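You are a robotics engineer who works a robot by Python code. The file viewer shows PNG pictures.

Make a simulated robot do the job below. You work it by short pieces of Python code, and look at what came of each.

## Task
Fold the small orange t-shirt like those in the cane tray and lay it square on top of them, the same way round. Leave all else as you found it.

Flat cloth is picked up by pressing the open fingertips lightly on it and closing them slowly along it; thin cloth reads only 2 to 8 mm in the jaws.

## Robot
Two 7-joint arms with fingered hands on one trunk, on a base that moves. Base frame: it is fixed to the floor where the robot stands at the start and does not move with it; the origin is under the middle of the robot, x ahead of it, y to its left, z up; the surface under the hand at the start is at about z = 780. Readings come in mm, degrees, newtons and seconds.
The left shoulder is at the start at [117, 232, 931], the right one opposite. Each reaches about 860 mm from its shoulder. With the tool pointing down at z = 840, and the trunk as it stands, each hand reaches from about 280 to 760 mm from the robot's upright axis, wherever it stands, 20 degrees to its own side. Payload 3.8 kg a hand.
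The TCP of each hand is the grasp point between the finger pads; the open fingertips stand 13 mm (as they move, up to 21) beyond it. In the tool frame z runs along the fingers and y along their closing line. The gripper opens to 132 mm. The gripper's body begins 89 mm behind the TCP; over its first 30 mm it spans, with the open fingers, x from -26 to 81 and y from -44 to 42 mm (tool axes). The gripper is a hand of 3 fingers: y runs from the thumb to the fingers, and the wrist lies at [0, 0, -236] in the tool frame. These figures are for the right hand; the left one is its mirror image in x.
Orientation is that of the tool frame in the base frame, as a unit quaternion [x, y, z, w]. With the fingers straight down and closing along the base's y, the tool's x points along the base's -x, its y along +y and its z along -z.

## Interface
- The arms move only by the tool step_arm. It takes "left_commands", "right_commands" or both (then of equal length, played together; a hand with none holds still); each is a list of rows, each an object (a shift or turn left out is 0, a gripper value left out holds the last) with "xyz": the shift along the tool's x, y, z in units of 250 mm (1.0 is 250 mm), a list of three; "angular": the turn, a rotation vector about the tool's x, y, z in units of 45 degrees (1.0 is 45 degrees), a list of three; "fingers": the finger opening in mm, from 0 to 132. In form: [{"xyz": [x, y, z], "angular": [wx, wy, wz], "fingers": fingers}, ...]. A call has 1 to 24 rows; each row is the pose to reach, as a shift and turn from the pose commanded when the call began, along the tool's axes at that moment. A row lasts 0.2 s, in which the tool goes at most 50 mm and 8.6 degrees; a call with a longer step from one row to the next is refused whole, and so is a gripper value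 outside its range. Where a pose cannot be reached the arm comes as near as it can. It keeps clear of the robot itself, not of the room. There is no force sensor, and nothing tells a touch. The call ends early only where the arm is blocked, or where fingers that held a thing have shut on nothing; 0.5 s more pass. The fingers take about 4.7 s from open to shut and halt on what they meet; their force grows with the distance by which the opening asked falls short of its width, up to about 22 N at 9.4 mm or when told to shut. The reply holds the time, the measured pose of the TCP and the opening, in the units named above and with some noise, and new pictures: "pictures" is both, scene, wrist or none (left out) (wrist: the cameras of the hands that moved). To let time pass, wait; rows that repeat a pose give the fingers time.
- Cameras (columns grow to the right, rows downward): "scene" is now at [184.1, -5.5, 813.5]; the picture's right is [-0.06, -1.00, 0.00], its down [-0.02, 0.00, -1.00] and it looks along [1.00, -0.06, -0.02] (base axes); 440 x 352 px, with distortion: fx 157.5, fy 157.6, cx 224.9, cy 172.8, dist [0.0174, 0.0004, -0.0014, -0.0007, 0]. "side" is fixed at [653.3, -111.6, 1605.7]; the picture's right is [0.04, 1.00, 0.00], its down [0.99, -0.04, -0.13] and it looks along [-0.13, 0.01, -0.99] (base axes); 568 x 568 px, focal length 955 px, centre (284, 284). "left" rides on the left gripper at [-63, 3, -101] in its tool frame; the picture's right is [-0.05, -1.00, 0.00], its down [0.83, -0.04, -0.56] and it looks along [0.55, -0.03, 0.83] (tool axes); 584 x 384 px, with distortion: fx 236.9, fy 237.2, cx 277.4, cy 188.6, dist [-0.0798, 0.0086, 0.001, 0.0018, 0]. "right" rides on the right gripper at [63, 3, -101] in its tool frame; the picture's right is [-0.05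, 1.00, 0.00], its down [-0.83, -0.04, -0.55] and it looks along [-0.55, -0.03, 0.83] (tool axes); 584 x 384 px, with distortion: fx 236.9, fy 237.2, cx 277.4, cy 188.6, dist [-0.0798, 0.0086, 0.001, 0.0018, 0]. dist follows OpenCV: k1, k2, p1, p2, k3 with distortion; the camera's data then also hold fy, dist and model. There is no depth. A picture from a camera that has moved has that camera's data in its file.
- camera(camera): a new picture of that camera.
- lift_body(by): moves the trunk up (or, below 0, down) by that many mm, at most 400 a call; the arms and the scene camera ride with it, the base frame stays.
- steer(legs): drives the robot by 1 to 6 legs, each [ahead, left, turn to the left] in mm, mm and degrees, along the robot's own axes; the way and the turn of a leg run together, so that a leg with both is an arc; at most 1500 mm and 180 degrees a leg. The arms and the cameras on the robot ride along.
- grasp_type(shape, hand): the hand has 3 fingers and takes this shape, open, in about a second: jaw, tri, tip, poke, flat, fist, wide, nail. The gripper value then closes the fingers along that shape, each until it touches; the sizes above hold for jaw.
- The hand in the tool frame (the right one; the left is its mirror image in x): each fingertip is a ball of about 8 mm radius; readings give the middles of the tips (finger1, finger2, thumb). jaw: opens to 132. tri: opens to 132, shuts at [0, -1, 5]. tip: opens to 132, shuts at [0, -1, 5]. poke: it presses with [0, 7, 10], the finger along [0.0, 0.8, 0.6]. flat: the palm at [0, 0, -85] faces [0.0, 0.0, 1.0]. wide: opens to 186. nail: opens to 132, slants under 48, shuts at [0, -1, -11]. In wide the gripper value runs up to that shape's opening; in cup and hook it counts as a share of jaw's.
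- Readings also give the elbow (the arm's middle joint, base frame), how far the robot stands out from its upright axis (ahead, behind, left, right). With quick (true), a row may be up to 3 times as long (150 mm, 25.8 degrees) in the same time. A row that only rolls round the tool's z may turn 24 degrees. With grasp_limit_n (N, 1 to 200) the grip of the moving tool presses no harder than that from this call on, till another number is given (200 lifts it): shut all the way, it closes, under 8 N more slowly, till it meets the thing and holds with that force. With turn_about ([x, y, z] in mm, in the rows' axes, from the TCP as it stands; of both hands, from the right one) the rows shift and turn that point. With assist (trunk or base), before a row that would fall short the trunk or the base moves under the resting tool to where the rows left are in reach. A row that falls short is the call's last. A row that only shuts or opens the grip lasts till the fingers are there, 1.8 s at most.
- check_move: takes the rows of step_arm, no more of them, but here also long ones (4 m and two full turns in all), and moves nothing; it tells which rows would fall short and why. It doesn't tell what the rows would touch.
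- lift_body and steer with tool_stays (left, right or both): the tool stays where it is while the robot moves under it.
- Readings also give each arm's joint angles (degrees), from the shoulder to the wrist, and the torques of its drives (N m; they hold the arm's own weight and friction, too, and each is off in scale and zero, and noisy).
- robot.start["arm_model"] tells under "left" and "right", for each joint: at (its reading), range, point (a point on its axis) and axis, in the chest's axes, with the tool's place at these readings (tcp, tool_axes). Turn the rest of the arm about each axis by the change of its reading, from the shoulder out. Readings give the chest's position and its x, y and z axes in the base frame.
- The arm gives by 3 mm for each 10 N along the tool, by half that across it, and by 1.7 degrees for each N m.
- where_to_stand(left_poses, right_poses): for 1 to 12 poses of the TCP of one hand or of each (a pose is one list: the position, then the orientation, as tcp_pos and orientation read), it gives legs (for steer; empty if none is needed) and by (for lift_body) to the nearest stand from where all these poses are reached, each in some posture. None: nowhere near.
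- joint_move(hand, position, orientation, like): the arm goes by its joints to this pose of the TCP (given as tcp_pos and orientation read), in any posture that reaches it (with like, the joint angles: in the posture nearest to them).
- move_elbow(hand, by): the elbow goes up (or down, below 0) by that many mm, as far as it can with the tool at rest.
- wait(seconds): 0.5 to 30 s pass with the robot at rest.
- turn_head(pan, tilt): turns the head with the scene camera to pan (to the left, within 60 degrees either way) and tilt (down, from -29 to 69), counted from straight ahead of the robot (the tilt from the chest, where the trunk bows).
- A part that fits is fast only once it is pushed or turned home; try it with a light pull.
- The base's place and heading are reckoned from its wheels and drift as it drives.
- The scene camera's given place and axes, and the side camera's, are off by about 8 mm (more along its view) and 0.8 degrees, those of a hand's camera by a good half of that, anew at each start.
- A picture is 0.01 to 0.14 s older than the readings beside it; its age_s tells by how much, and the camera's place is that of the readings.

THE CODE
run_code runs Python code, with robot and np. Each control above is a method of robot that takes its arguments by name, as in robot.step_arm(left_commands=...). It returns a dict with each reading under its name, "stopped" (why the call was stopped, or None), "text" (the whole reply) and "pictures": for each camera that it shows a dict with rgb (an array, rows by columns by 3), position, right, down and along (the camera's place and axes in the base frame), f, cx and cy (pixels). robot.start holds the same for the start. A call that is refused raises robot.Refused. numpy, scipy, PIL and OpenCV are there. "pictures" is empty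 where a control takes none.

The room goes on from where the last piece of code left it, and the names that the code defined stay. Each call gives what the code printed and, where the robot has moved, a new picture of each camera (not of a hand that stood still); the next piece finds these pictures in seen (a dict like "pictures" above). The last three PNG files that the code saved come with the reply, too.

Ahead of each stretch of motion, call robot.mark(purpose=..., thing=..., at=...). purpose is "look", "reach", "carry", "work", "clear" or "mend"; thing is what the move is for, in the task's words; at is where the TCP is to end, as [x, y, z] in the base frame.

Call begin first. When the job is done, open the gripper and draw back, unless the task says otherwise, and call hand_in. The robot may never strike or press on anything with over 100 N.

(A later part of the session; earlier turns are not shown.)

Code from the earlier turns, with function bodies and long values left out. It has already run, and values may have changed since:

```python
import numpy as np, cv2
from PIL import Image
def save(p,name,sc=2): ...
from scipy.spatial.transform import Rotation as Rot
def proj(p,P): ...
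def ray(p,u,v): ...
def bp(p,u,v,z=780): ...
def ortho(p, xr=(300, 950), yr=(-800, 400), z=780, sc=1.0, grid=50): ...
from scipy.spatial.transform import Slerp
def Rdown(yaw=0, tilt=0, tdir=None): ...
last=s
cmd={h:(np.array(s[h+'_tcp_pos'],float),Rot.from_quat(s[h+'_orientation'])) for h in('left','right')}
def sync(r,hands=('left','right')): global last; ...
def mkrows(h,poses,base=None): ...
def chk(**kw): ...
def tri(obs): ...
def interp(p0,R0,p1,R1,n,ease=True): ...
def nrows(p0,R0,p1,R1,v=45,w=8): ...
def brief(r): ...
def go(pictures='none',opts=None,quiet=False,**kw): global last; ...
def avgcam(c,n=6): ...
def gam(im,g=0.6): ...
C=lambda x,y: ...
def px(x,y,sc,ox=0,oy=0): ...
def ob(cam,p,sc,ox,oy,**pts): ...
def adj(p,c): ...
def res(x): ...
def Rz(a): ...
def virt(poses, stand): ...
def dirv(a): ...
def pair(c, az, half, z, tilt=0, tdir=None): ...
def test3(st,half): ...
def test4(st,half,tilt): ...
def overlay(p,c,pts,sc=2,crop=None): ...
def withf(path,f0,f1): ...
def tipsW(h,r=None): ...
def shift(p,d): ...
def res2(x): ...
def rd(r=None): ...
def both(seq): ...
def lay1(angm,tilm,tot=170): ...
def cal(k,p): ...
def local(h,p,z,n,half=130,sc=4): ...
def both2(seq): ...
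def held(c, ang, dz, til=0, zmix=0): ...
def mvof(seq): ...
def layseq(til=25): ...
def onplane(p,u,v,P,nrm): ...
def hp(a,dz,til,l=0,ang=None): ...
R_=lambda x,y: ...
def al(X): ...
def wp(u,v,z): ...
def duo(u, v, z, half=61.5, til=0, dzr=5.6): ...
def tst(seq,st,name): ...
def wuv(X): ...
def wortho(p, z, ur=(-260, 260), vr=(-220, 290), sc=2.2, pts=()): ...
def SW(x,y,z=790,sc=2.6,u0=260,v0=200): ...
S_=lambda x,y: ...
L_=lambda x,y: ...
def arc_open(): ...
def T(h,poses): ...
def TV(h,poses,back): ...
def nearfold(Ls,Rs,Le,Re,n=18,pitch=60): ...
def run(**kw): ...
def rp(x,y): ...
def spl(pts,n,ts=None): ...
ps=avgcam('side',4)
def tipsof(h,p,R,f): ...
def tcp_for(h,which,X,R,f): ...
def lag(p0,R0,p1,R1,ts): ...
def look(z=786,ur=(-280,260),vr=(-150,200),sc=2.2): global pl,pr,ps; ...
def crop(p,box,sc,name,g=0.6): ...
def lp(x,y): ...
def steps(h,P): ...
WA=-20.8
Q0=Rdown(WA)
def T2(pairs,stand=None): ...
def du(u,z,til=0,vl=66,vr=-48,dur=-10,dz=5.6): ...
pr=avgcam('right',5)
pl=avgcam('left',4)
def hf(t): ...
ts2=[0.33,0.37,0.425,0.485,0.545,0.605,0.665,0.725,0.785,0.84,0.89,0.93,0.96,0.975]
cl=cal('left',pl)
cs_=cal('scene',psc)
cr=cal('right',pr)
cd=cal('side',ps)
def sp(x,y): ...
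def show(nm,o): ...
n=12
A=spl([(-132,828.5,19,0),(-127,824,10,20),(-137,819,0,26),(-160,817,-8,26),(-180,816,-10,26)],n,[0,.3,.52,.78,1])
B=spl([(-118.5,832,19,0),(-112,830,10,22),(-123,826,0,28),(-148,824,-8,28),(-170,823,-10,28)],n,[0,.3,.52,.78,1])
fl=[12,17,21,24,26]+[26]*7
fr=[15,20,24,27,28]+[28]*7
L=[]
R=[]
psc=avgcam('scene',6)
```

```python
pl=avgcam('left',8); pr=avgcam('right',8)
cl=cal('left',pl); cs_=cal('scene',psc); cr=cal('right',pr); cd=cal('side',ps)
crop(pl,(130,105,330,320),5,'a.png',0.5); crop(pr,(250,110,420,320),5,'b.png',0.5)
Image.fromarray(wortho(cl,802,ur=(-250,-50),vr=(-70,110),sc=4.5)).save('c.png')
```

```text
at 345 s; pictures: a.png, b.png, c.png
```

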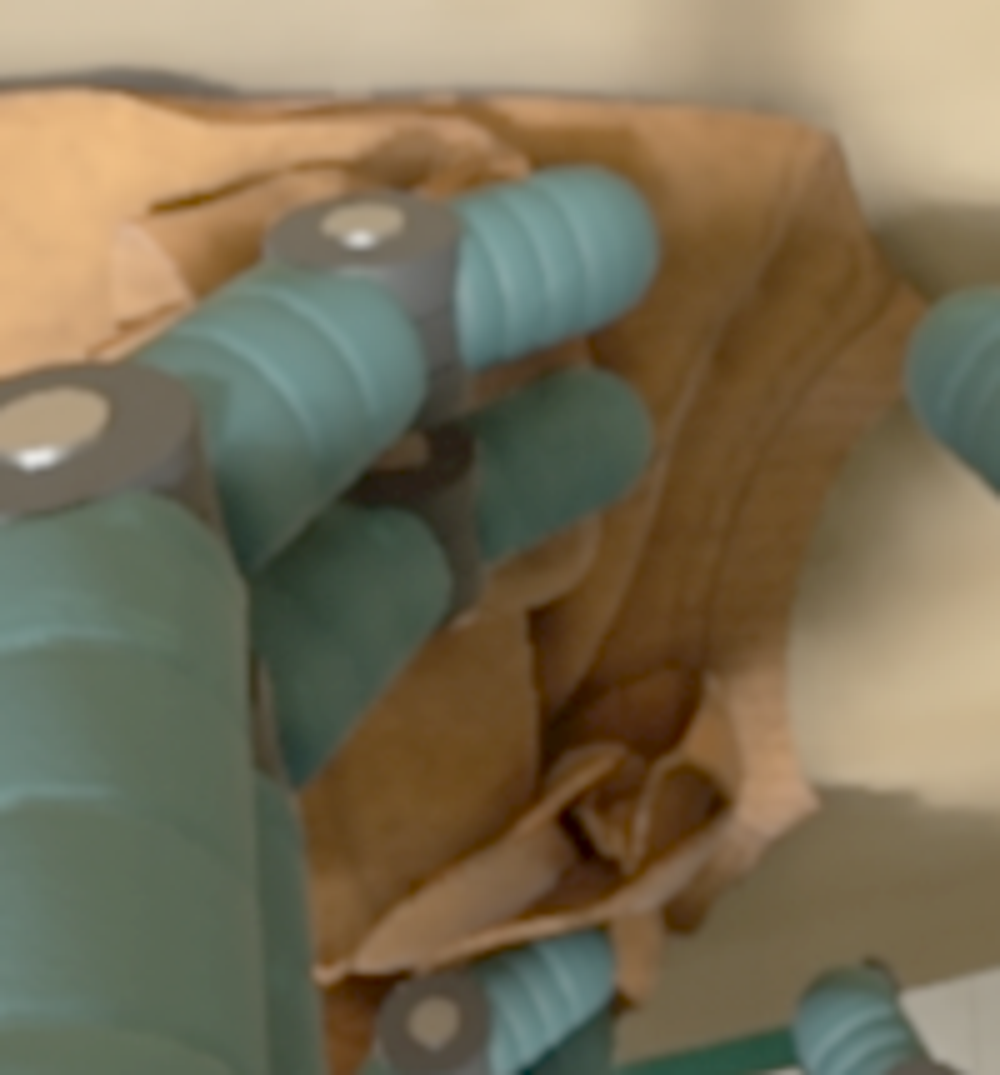

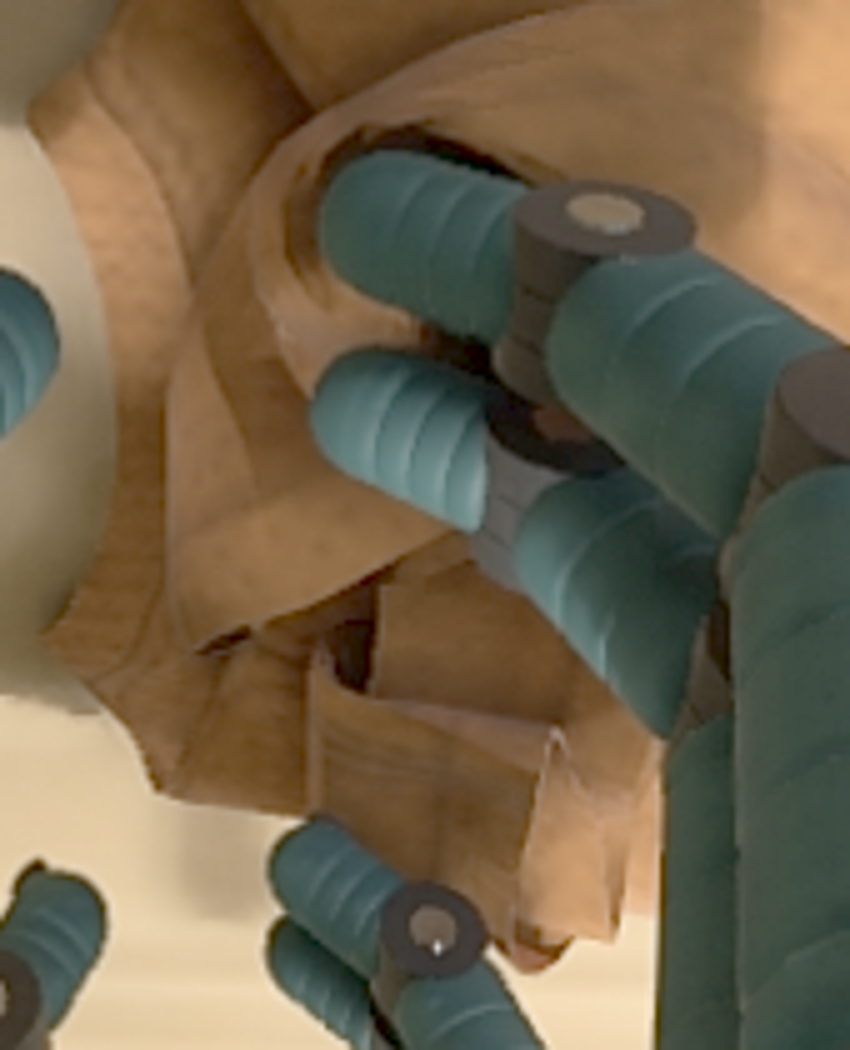

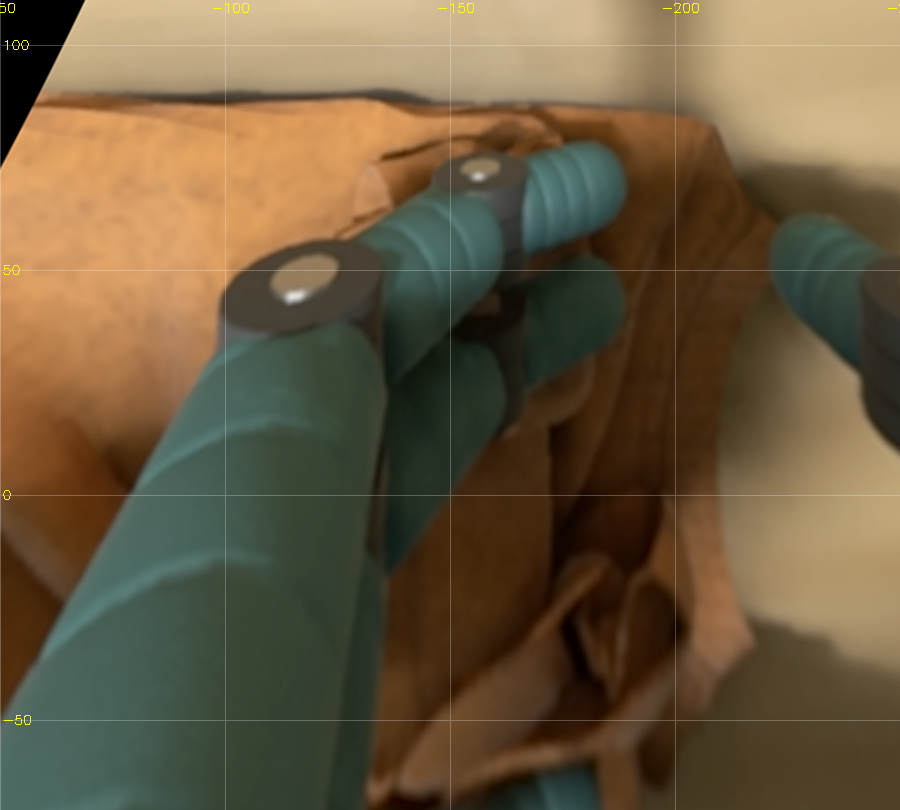

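```python
def lp(x,y): return 130+x/5,105+y/5
def rp(x,y): return 250+x/5,110+y/5
show('far loop inner end',[(cl,*lp(590,575)),(cr,*rp(318,645))])
show('body loop',[(cl,*lp(530,612)),(cr,*rp(378,690))])
show('far band corner',[(cl,*lp(128,222)),(cr,*rp(612,938))])
show('far band corner2',[(cl,*lp(128,222)),(cr,*rp(530,968))])
show('far band top scene',[(cr,*rp(530,968)),(cs_,*sp(535,228))])
show('band inner corner',[(cr,*rp(555,730)),(cs_,*sp(512,268))])
show('near tip',[(cl,*lp(712,678)),(cr,*rp(198,652))])
show('near tip sc',[(cs_,*sp(712,322)),(cr,*rp(198,652))])
show('near band',[(cl,*lp(320,975)),(cs_,*sp(522,375))])
show('lfinger',[(cl,*lp(590,235)),(cr,*rp(308,950))]); print([wuv(t) for t in tipsW('left')])
```

```text
far loop inner end [-179.   23.  805.] [[-2.9, 0.1], [-2.5, -0.2]]
body loop [-170.   24.  812.] [[-4.2, 0.4], [-3.6, -0.4]]
far band corner [-130.   77.  812.] [[-11.8, 2.1], [-6.6, -2.6]]
far band corner2 [-138.   81.  819.] [[-0.1, -0.0], [-0.0, -0.0]]
far band top scene [-140.   67.  826.] [[0.1, -1.7], [0.1, -0.8]]
band inner corner [-133.   63.  790.] [[2.0, 7.5], [0.9, 3.9]]
near tip [-195.   15.  817.] [[-1.5, -0.1], [-1.4, 0.0]]
near tip sc [-188.  -23.  852.] [[-0.2, -0.6], [-0.1, -1.1]]
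near band [-133.  -34.  822.] [[-9.2, -0.0], [5.9, 2.1]]
lfinger [-178.   79.  822.] [[-5.5, 0.1], [-3.1, -0.3]]
[array([-180.,   77.,  816.]), array([-180.,   53.,  816.]), array([-222.,   66.,  824.])]
at 345 s; pictures: none, as the robot has not moved
```

```python
n=18
A=spl([(-180,816),(-160,829),(-132,829),(-118,816),(-126,808.5),(-150,808),(-180,806),(-206,803.5)],n,[0,.16,.3,.44,.56,.7,.85,1])
t=np.arange(1,n+1)/n; s=np.clip((t-0.58)/0.42,0,1); s=0.6*s+0.4*(3*s**2-2*s**3)
Q=Rdown(WA,-10,WA+90)
L=[(tcp_for('left','fingers',wp(a[0],63,a[1]),Q,26),Q,26) for a in A]
R=[(tcp_for('right','fingers',wp(-170-32*k,-47.5,823-7*k),Q,28),Q,28) for k in s]
robot.mark(purpose='work',thing='orange t-shirt, smooth the hem out to the shoulders',at=L[-1][0].round().tolist())
run(left=L,right=R); rd(); look(795,(-270,130),(-140,140),2.8)
psc=avgcam('scene',6); crop(psc,(100,130,440,352),3,'a.png',0.8)
```

```text
left dz -0.1 z 812.0 gap 25.8 tips [[-12.0, 21.0, 5.0], [12.3, 20.6, 4.7], [-0.5, -22.3, 3.8]] tq [11.67, 2.81, 7.96, 1.5, -0.25, -0.39, -0.01]
right dz -0.0 z 824.7 gap 27.4 tips [[12.2, 22.2, 5.3], [-11.7, 21.7, 4.9], [-0.5, -22.6, 3.6]] tq [12.55, 2.09, 4.2, 0.0, 0.13, -0.12, -0.03]
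[array([-206.,   76.,  804.]), array([-206.,   52.,  804.]), array([-249.,   65.,  812.])] [array([-203.,  -60.,  816.]), array([-203.,  -36.,  816.]), array([-247.,  -47.,  825.])]
at 349 s; pictures: scene, right, left, side, b.png, c.png, a.png
```

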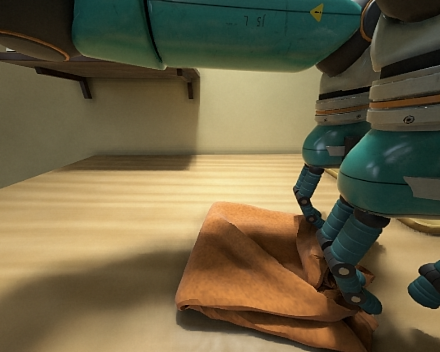

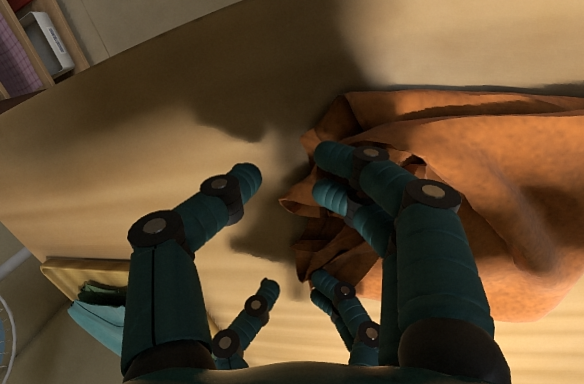

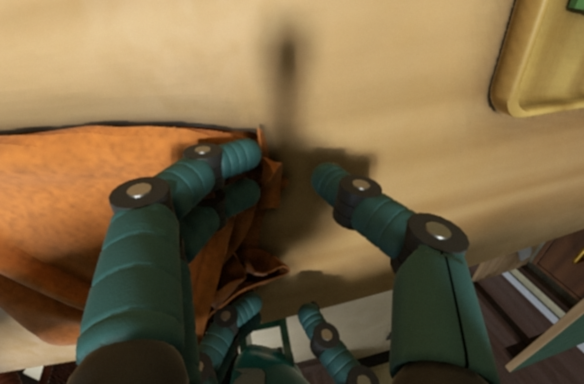

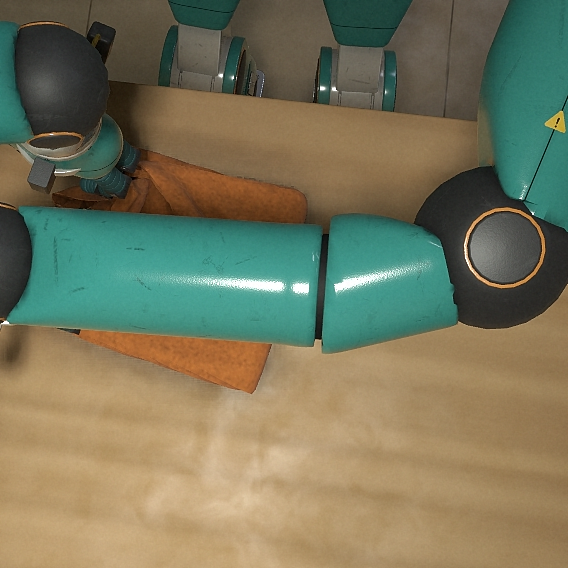

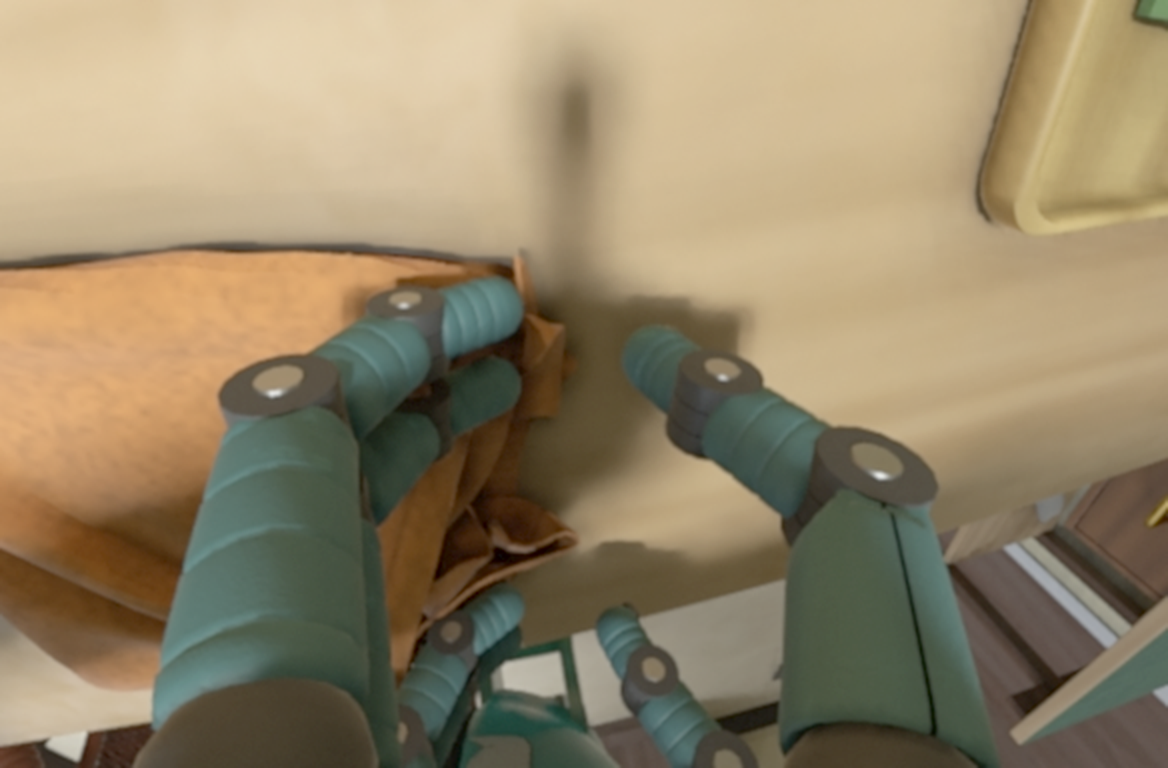

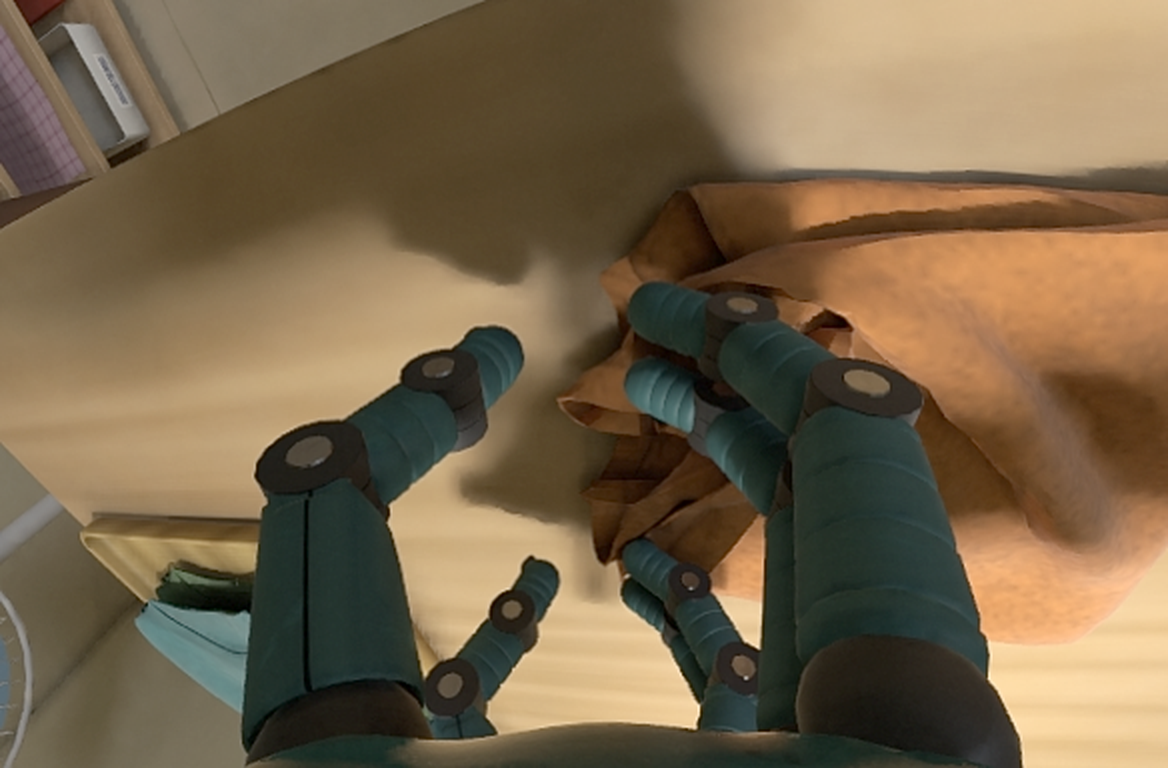

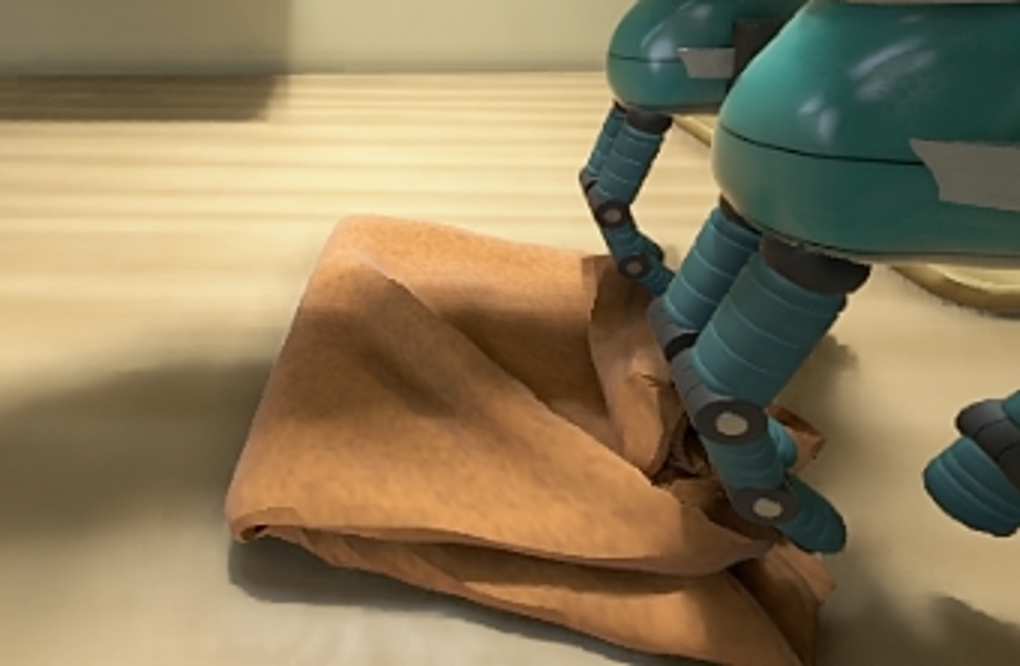

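```python
n=7
pl0,Rl0=cmd['left']; pr0,Rr0=cmd['right']
PL=spl([pl0,wp(-222,64,842),wp(-185,64,868)],n,[0,.45,1]); PR=spl([pr0,wp(-220,-49,850),wp(-180,-52,872)],n,[0,.45,1])
sl=Slerp([0,1],Rot.concatenate([Rl0,Q0]))
L=[(PL[i],sl((i+1)/n),26+(i+1)*30/n) for i in range(n)]; R=[(PR[i],sl((i+1)/n),28+(i+1)*28/n) for i in range(n)]
robot.mark(purpose='reach',thing='orange t-shirt, the open end of the fold',at=wp(-170,62,795).round().tolist())
run(left=L,right=R)
pl=avgcam('left',6); pr=avgcam('right',6); psc=avgcam('scene',6); ps=avgcam('side',3)
cl=cal('left',pl); cs_=cal('scene',psc); cr=cal('right',pr); cd=cal('side',ps)
crop(pl,(90,100,360,330),4,'a.png',0.5); crop(pr,(220,100,490,330),4,'b.png',0.5); crop(psc,(160,180,400,352),5,'c.png',0.7)
```

```text
at 351 s; pictures: scene, right, left, side, a.png, b.png, c.png
```

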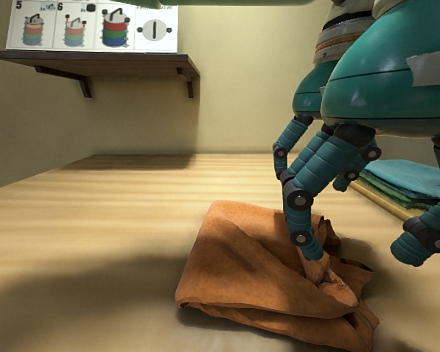

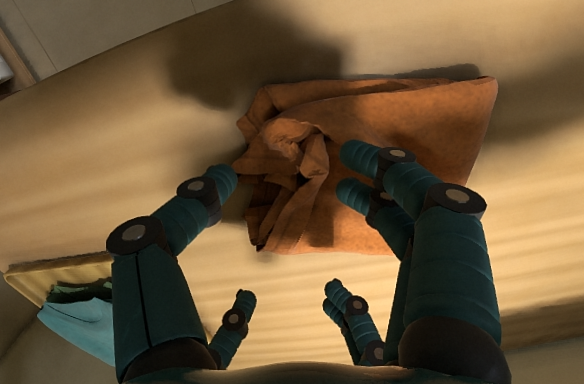

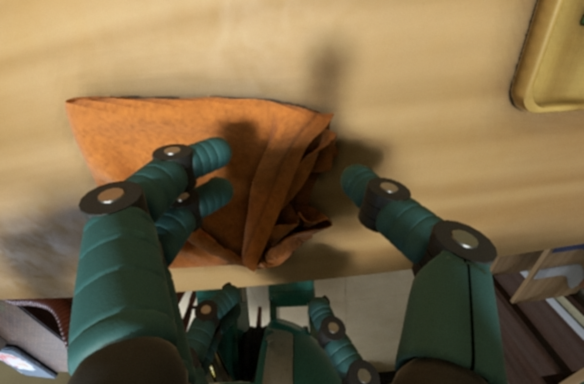

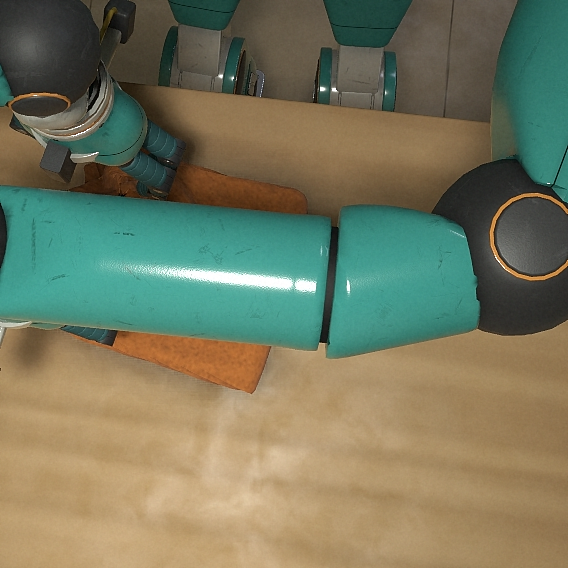

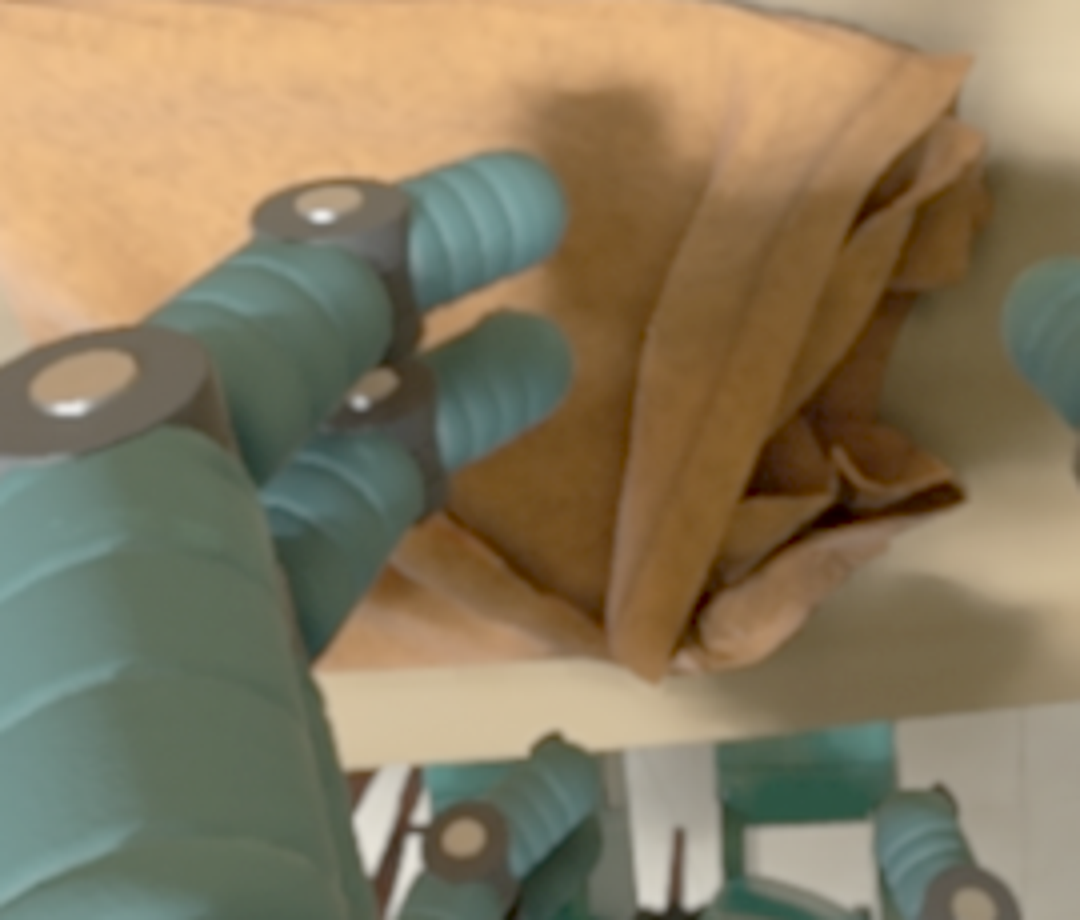

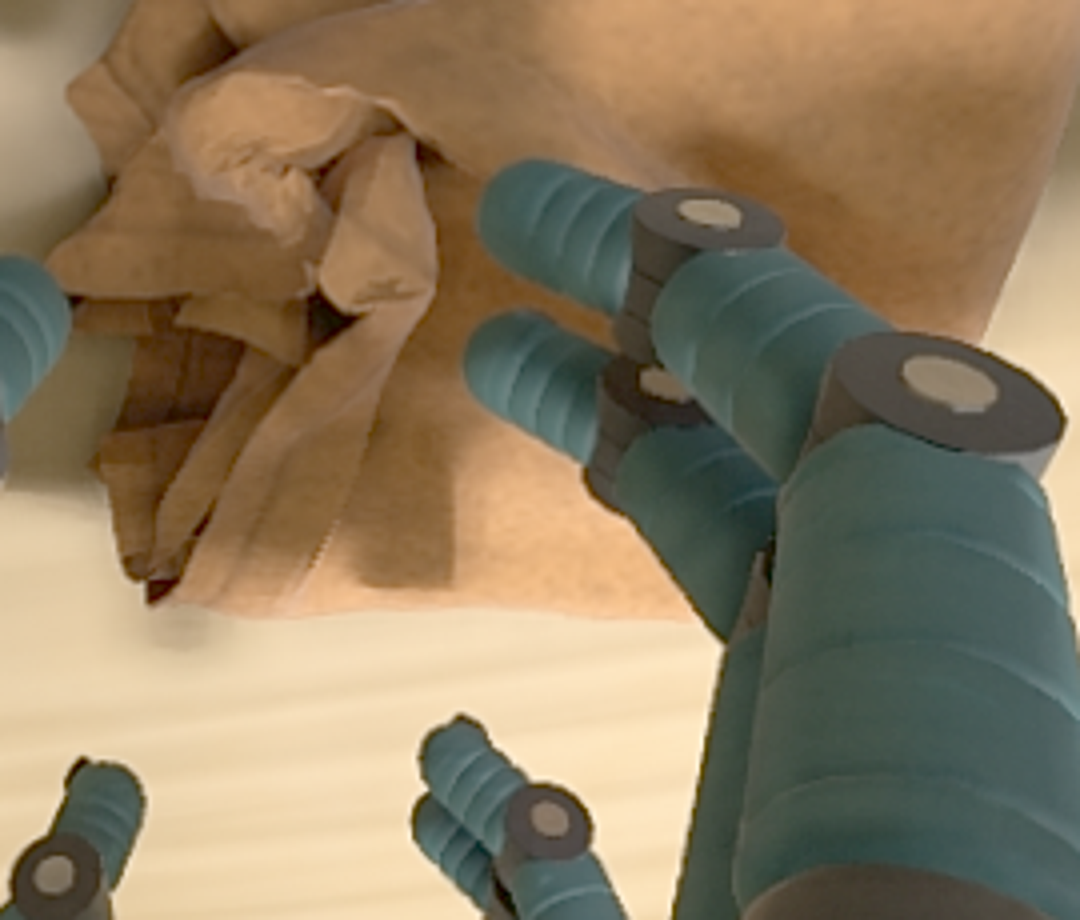

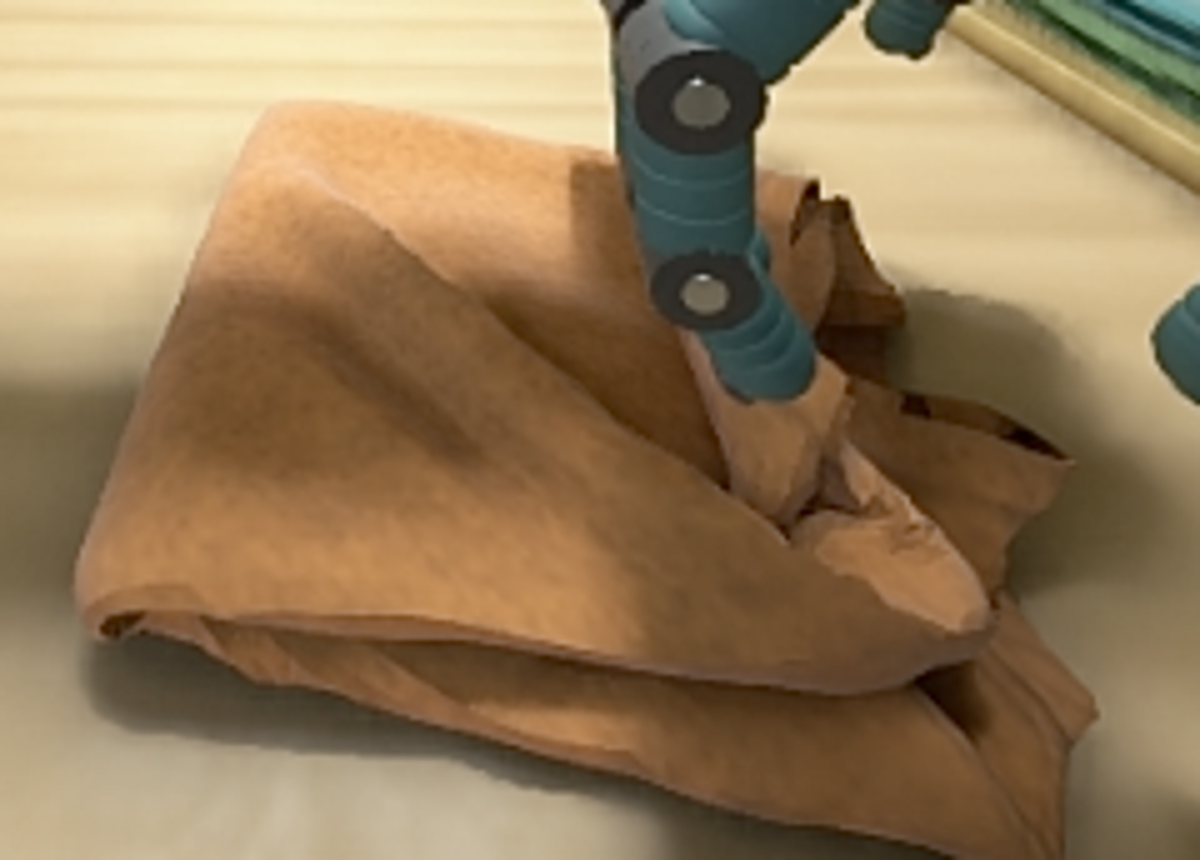

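```python
def lp(x,y): return 90+x/4,100+y/4
def rp(x,y): return 220+x/4,100+y/4
def sp(x,y): return 160+x/5,180+y/5
show('band apex',[(cl,*lp(655,682)),(cr,*rp(350,312))])
show('band apex sc',[(cl,*lp(655,682)),(cs_,*sp(850,378))])
show('flap tip',[(cl,*lp(965,497)),(cr,*rp(48,265)),(cs_,*sp(1075,462))])
show('near bulge',[(cr,*rp(175,110)),(cs_,*sp(990,600))])
show('notch',[(cr,*rp(405,125)),(cs_,*sp(790,540))])
show('far corner',[(cl,*lp(972,58)),(cr,*rp(150,602)),(cs_,*sp(818,182))])
show('far flap corner',[(cl,*lp(968,285)),(cr,*rp(105,435)),(cs_,*sp(905,322))])
show('near collar',[(cr,*rp(66,92)),(cs_,*sp(1098,712))])
show('near fold corner',[(cr,495,79),(cs_,*sp(80,600))])
show('far fold corner',[(cl,66,101),(cs_,*sp(275,102))])
Image.fromarray(wortho(cr,812,ur=(-260,20),vr=(-110,120),sc=3.5)).save('a.png')
Image.fromarray(wortho(cl,806,ur=(-260,20),vr=(-110,120),sc=3.5)).save('b.png')
```

```text
band apex [-167.  -36.  847.] [[0.3, -0.0], [0.3, 0.0]]
band apex sc [-170.  -45.  843.] [[4.8, 2.2], [-5.7, -1.0]]
flap tip [-232.  -21.  804.] [[-3.9, 0.7], [-7.0, 3.0], [-3.1, 1.0]]
near bulge [-196.  -62.  815.] [[-0.9, -1.2], [-1.2, -1.4]]
notch [-159.  -64.  828.] [[-3.0, -5.2], [-3.2, -5.1]]
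far corner [-218.   81.  802.] [[-3.2, -0.2], [-2.8, -0.6], [-0.6, -0.7]]
far flap corner [-227.   30.  792.] [[-4.4, -0.7], [-4.0, -0.3], [-0.4, -0.9]]
near collar [-222.  -57.  787.] [[-1.5, -2.0], [-2.5, -2.7]]
near fold corner [-33. -91. 806.] [[-1.3, -1.9], [-0.3, -2.1]]
far fold corner [-24.  85. 804.] [[-2.0, -0.1], [0.4, 0.5]]
at 351 s; pictures: a.png, b.png
```

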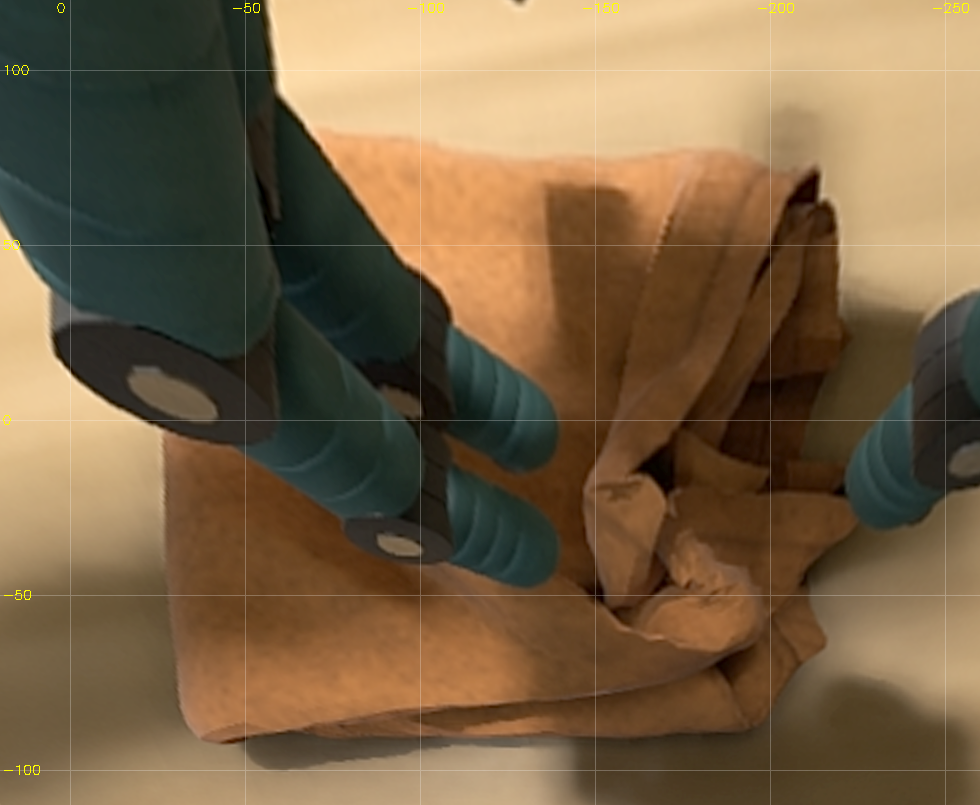

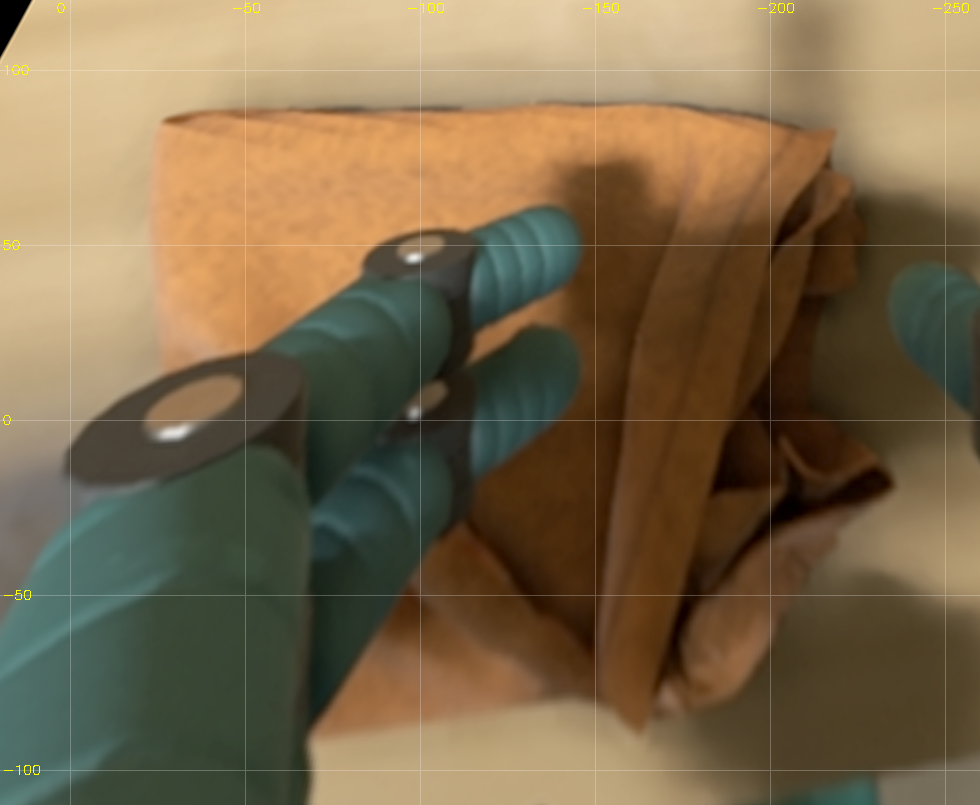

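```python
n=6
pl0,_=cmd['left']; pr0,_=cmd['right']
PR=spl([pr0,wp(-168,-39,864),wp(-165,-35,842)],n,[0,.5,1])
L=withf(interp(pl0,Q0,wp(-182,77,858),Q0,4),56,56); L+=[L[-1]]*(n-4)
R=[(PR[i],Q0,f) for i,f in enumerate([52,47,42,38,35,32])]
robot.mark(purpose='mend',thing='orange t-shirt, bunched hem corner',at=wp(-165,-35,842).round().tolist())
run(left=L,right=R)
pl=avgcam('left',4); pr=avgcam('right',4); psc=avgcam('scene',4)
crop(pl,(150,150,400,384),4,'a.png',0.5); crop(pr,(200,80,450,300),4,'b.png',0.5); crop(psc,(160,180,400,352),5,'c.png',0.7)
print([wuv(t) for t in tipsW('right')])
```

```text
[array([-142.,  -48.,  836.]), array([-141.,  -24.,  835.]), array([-191.,  -36.,  838.])]
at 353 s; pictures: scene, right, left, side, a.png, b.png, c.png
```

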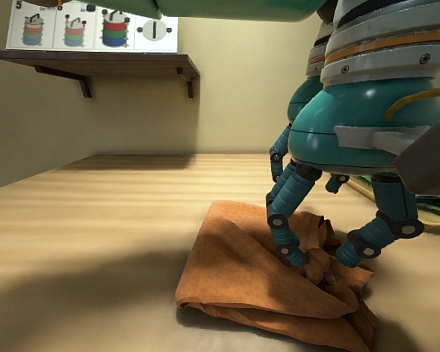

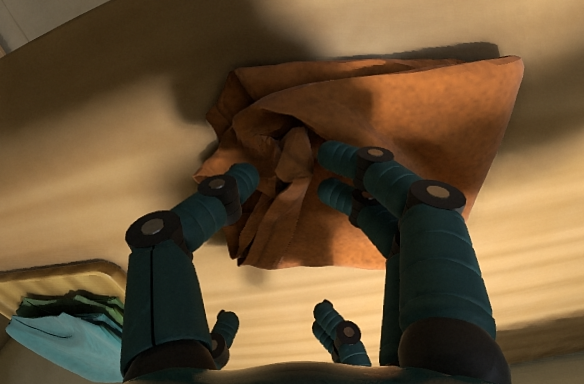

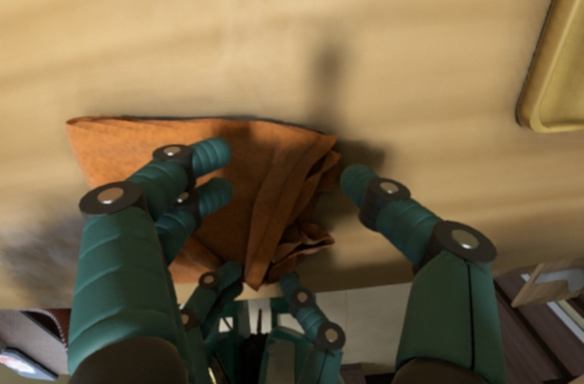

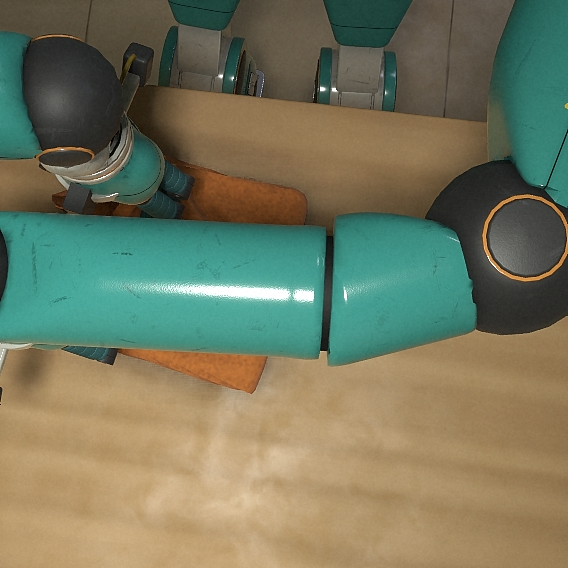

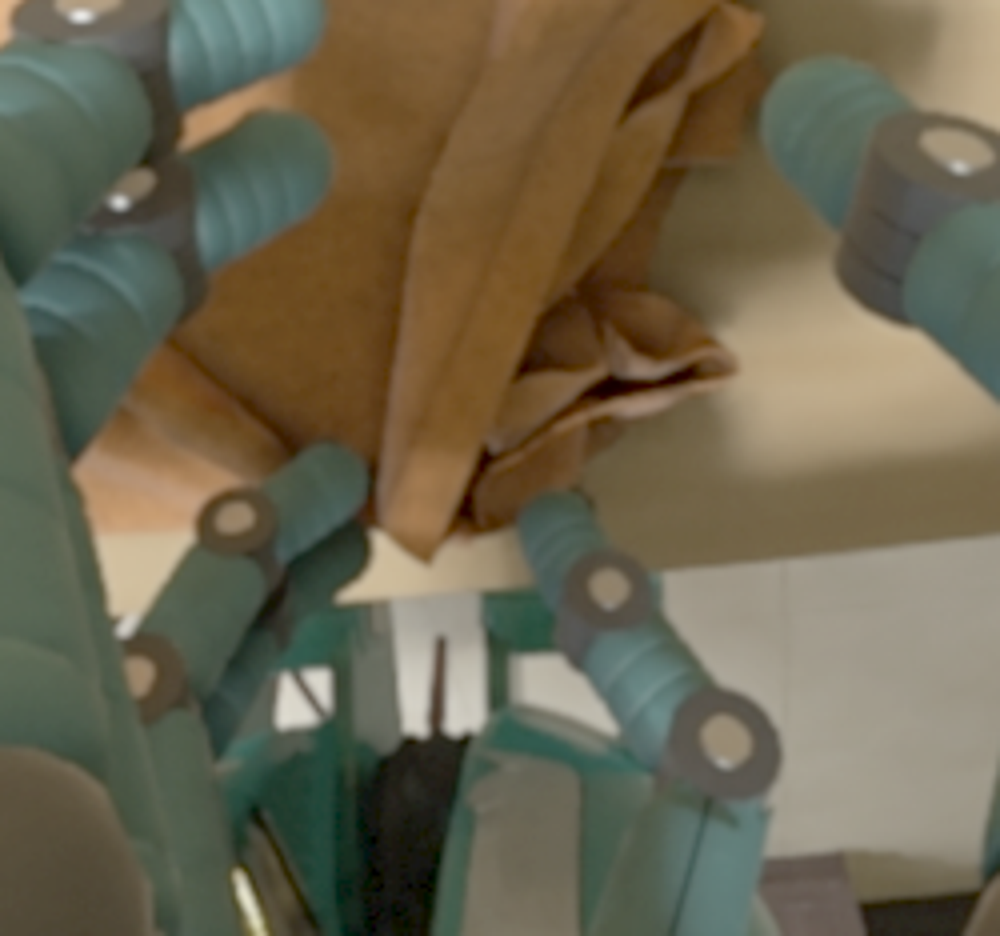

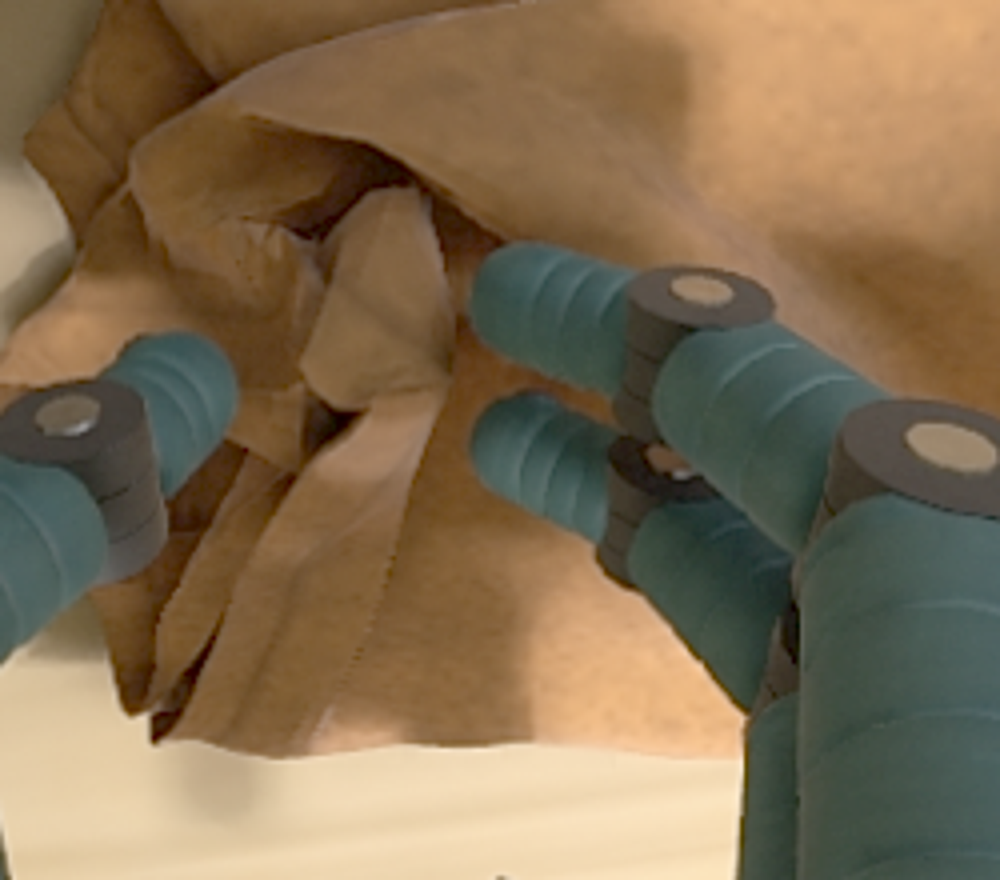

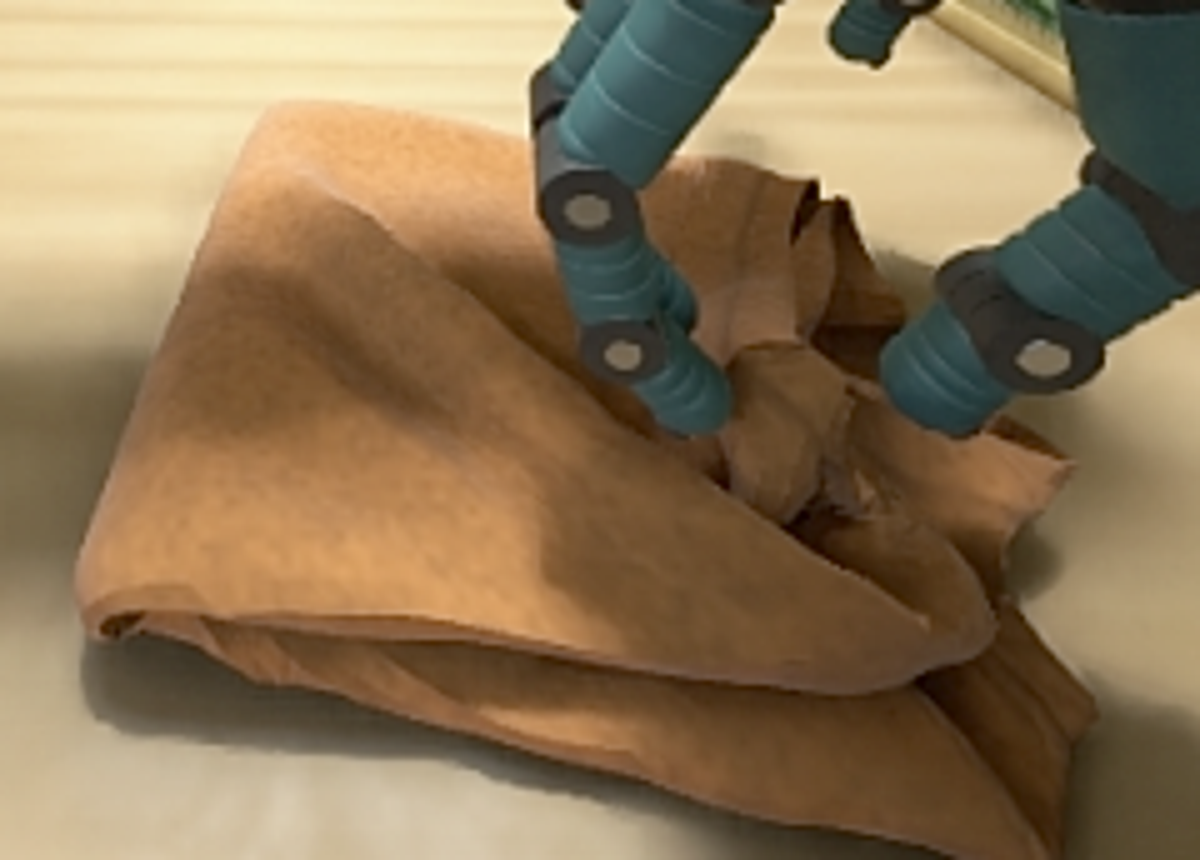

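```python
pc=wp(-163,-35,839)
R=[(cmd['right'][0]+(pc-cmd['right'][0])*min(1,(i+1)/3),Q0,f) for i,f in enumerate([27,21,15,9,4,0,0,0])]
run(right=R); print(last['right_finger_gap'])
n=7
PR=spl([pc,wp(-178,-41,845),wp(-196,-50,840),wp(-205,-55,831)],n)
run(right=[(p,Q0,0) for p in PR]); rd()
pl=avgcam('left',4); pr=avgcam('right',4); psc=avgcam('scene',4)
crop(pl,(150,100,400,350),4,'a.png',0.5); crop(pr,(200,60,480,300),4,'b.png',0.5); crop(psc,(160,180,400,352),5,'c.png',0.7)
```

```text
6.4
left dz -0.2 z 857.8 gap 56.0 tips [[-12.1, 35.5, 5.5], [12.2, 36.3, 4.9], [-0.2, -36.6, 4.2]] tq [12.54, 3.34, 8.14, 0.53, -0.14, 0.05, -0.06]
right dz -0.2 z 830.8 gap 4.8 tips [[11.5, 7.3, 3.6], [-13.4, 6.4, 3.9], [0.0, -5.7, 1.4]] tq [11.65, 1.58, 4.02, -0.11, 0.06, 0.05, -0.06]
at 357 s; pictures: scene, right, side, a.png, b.png, c.png
```

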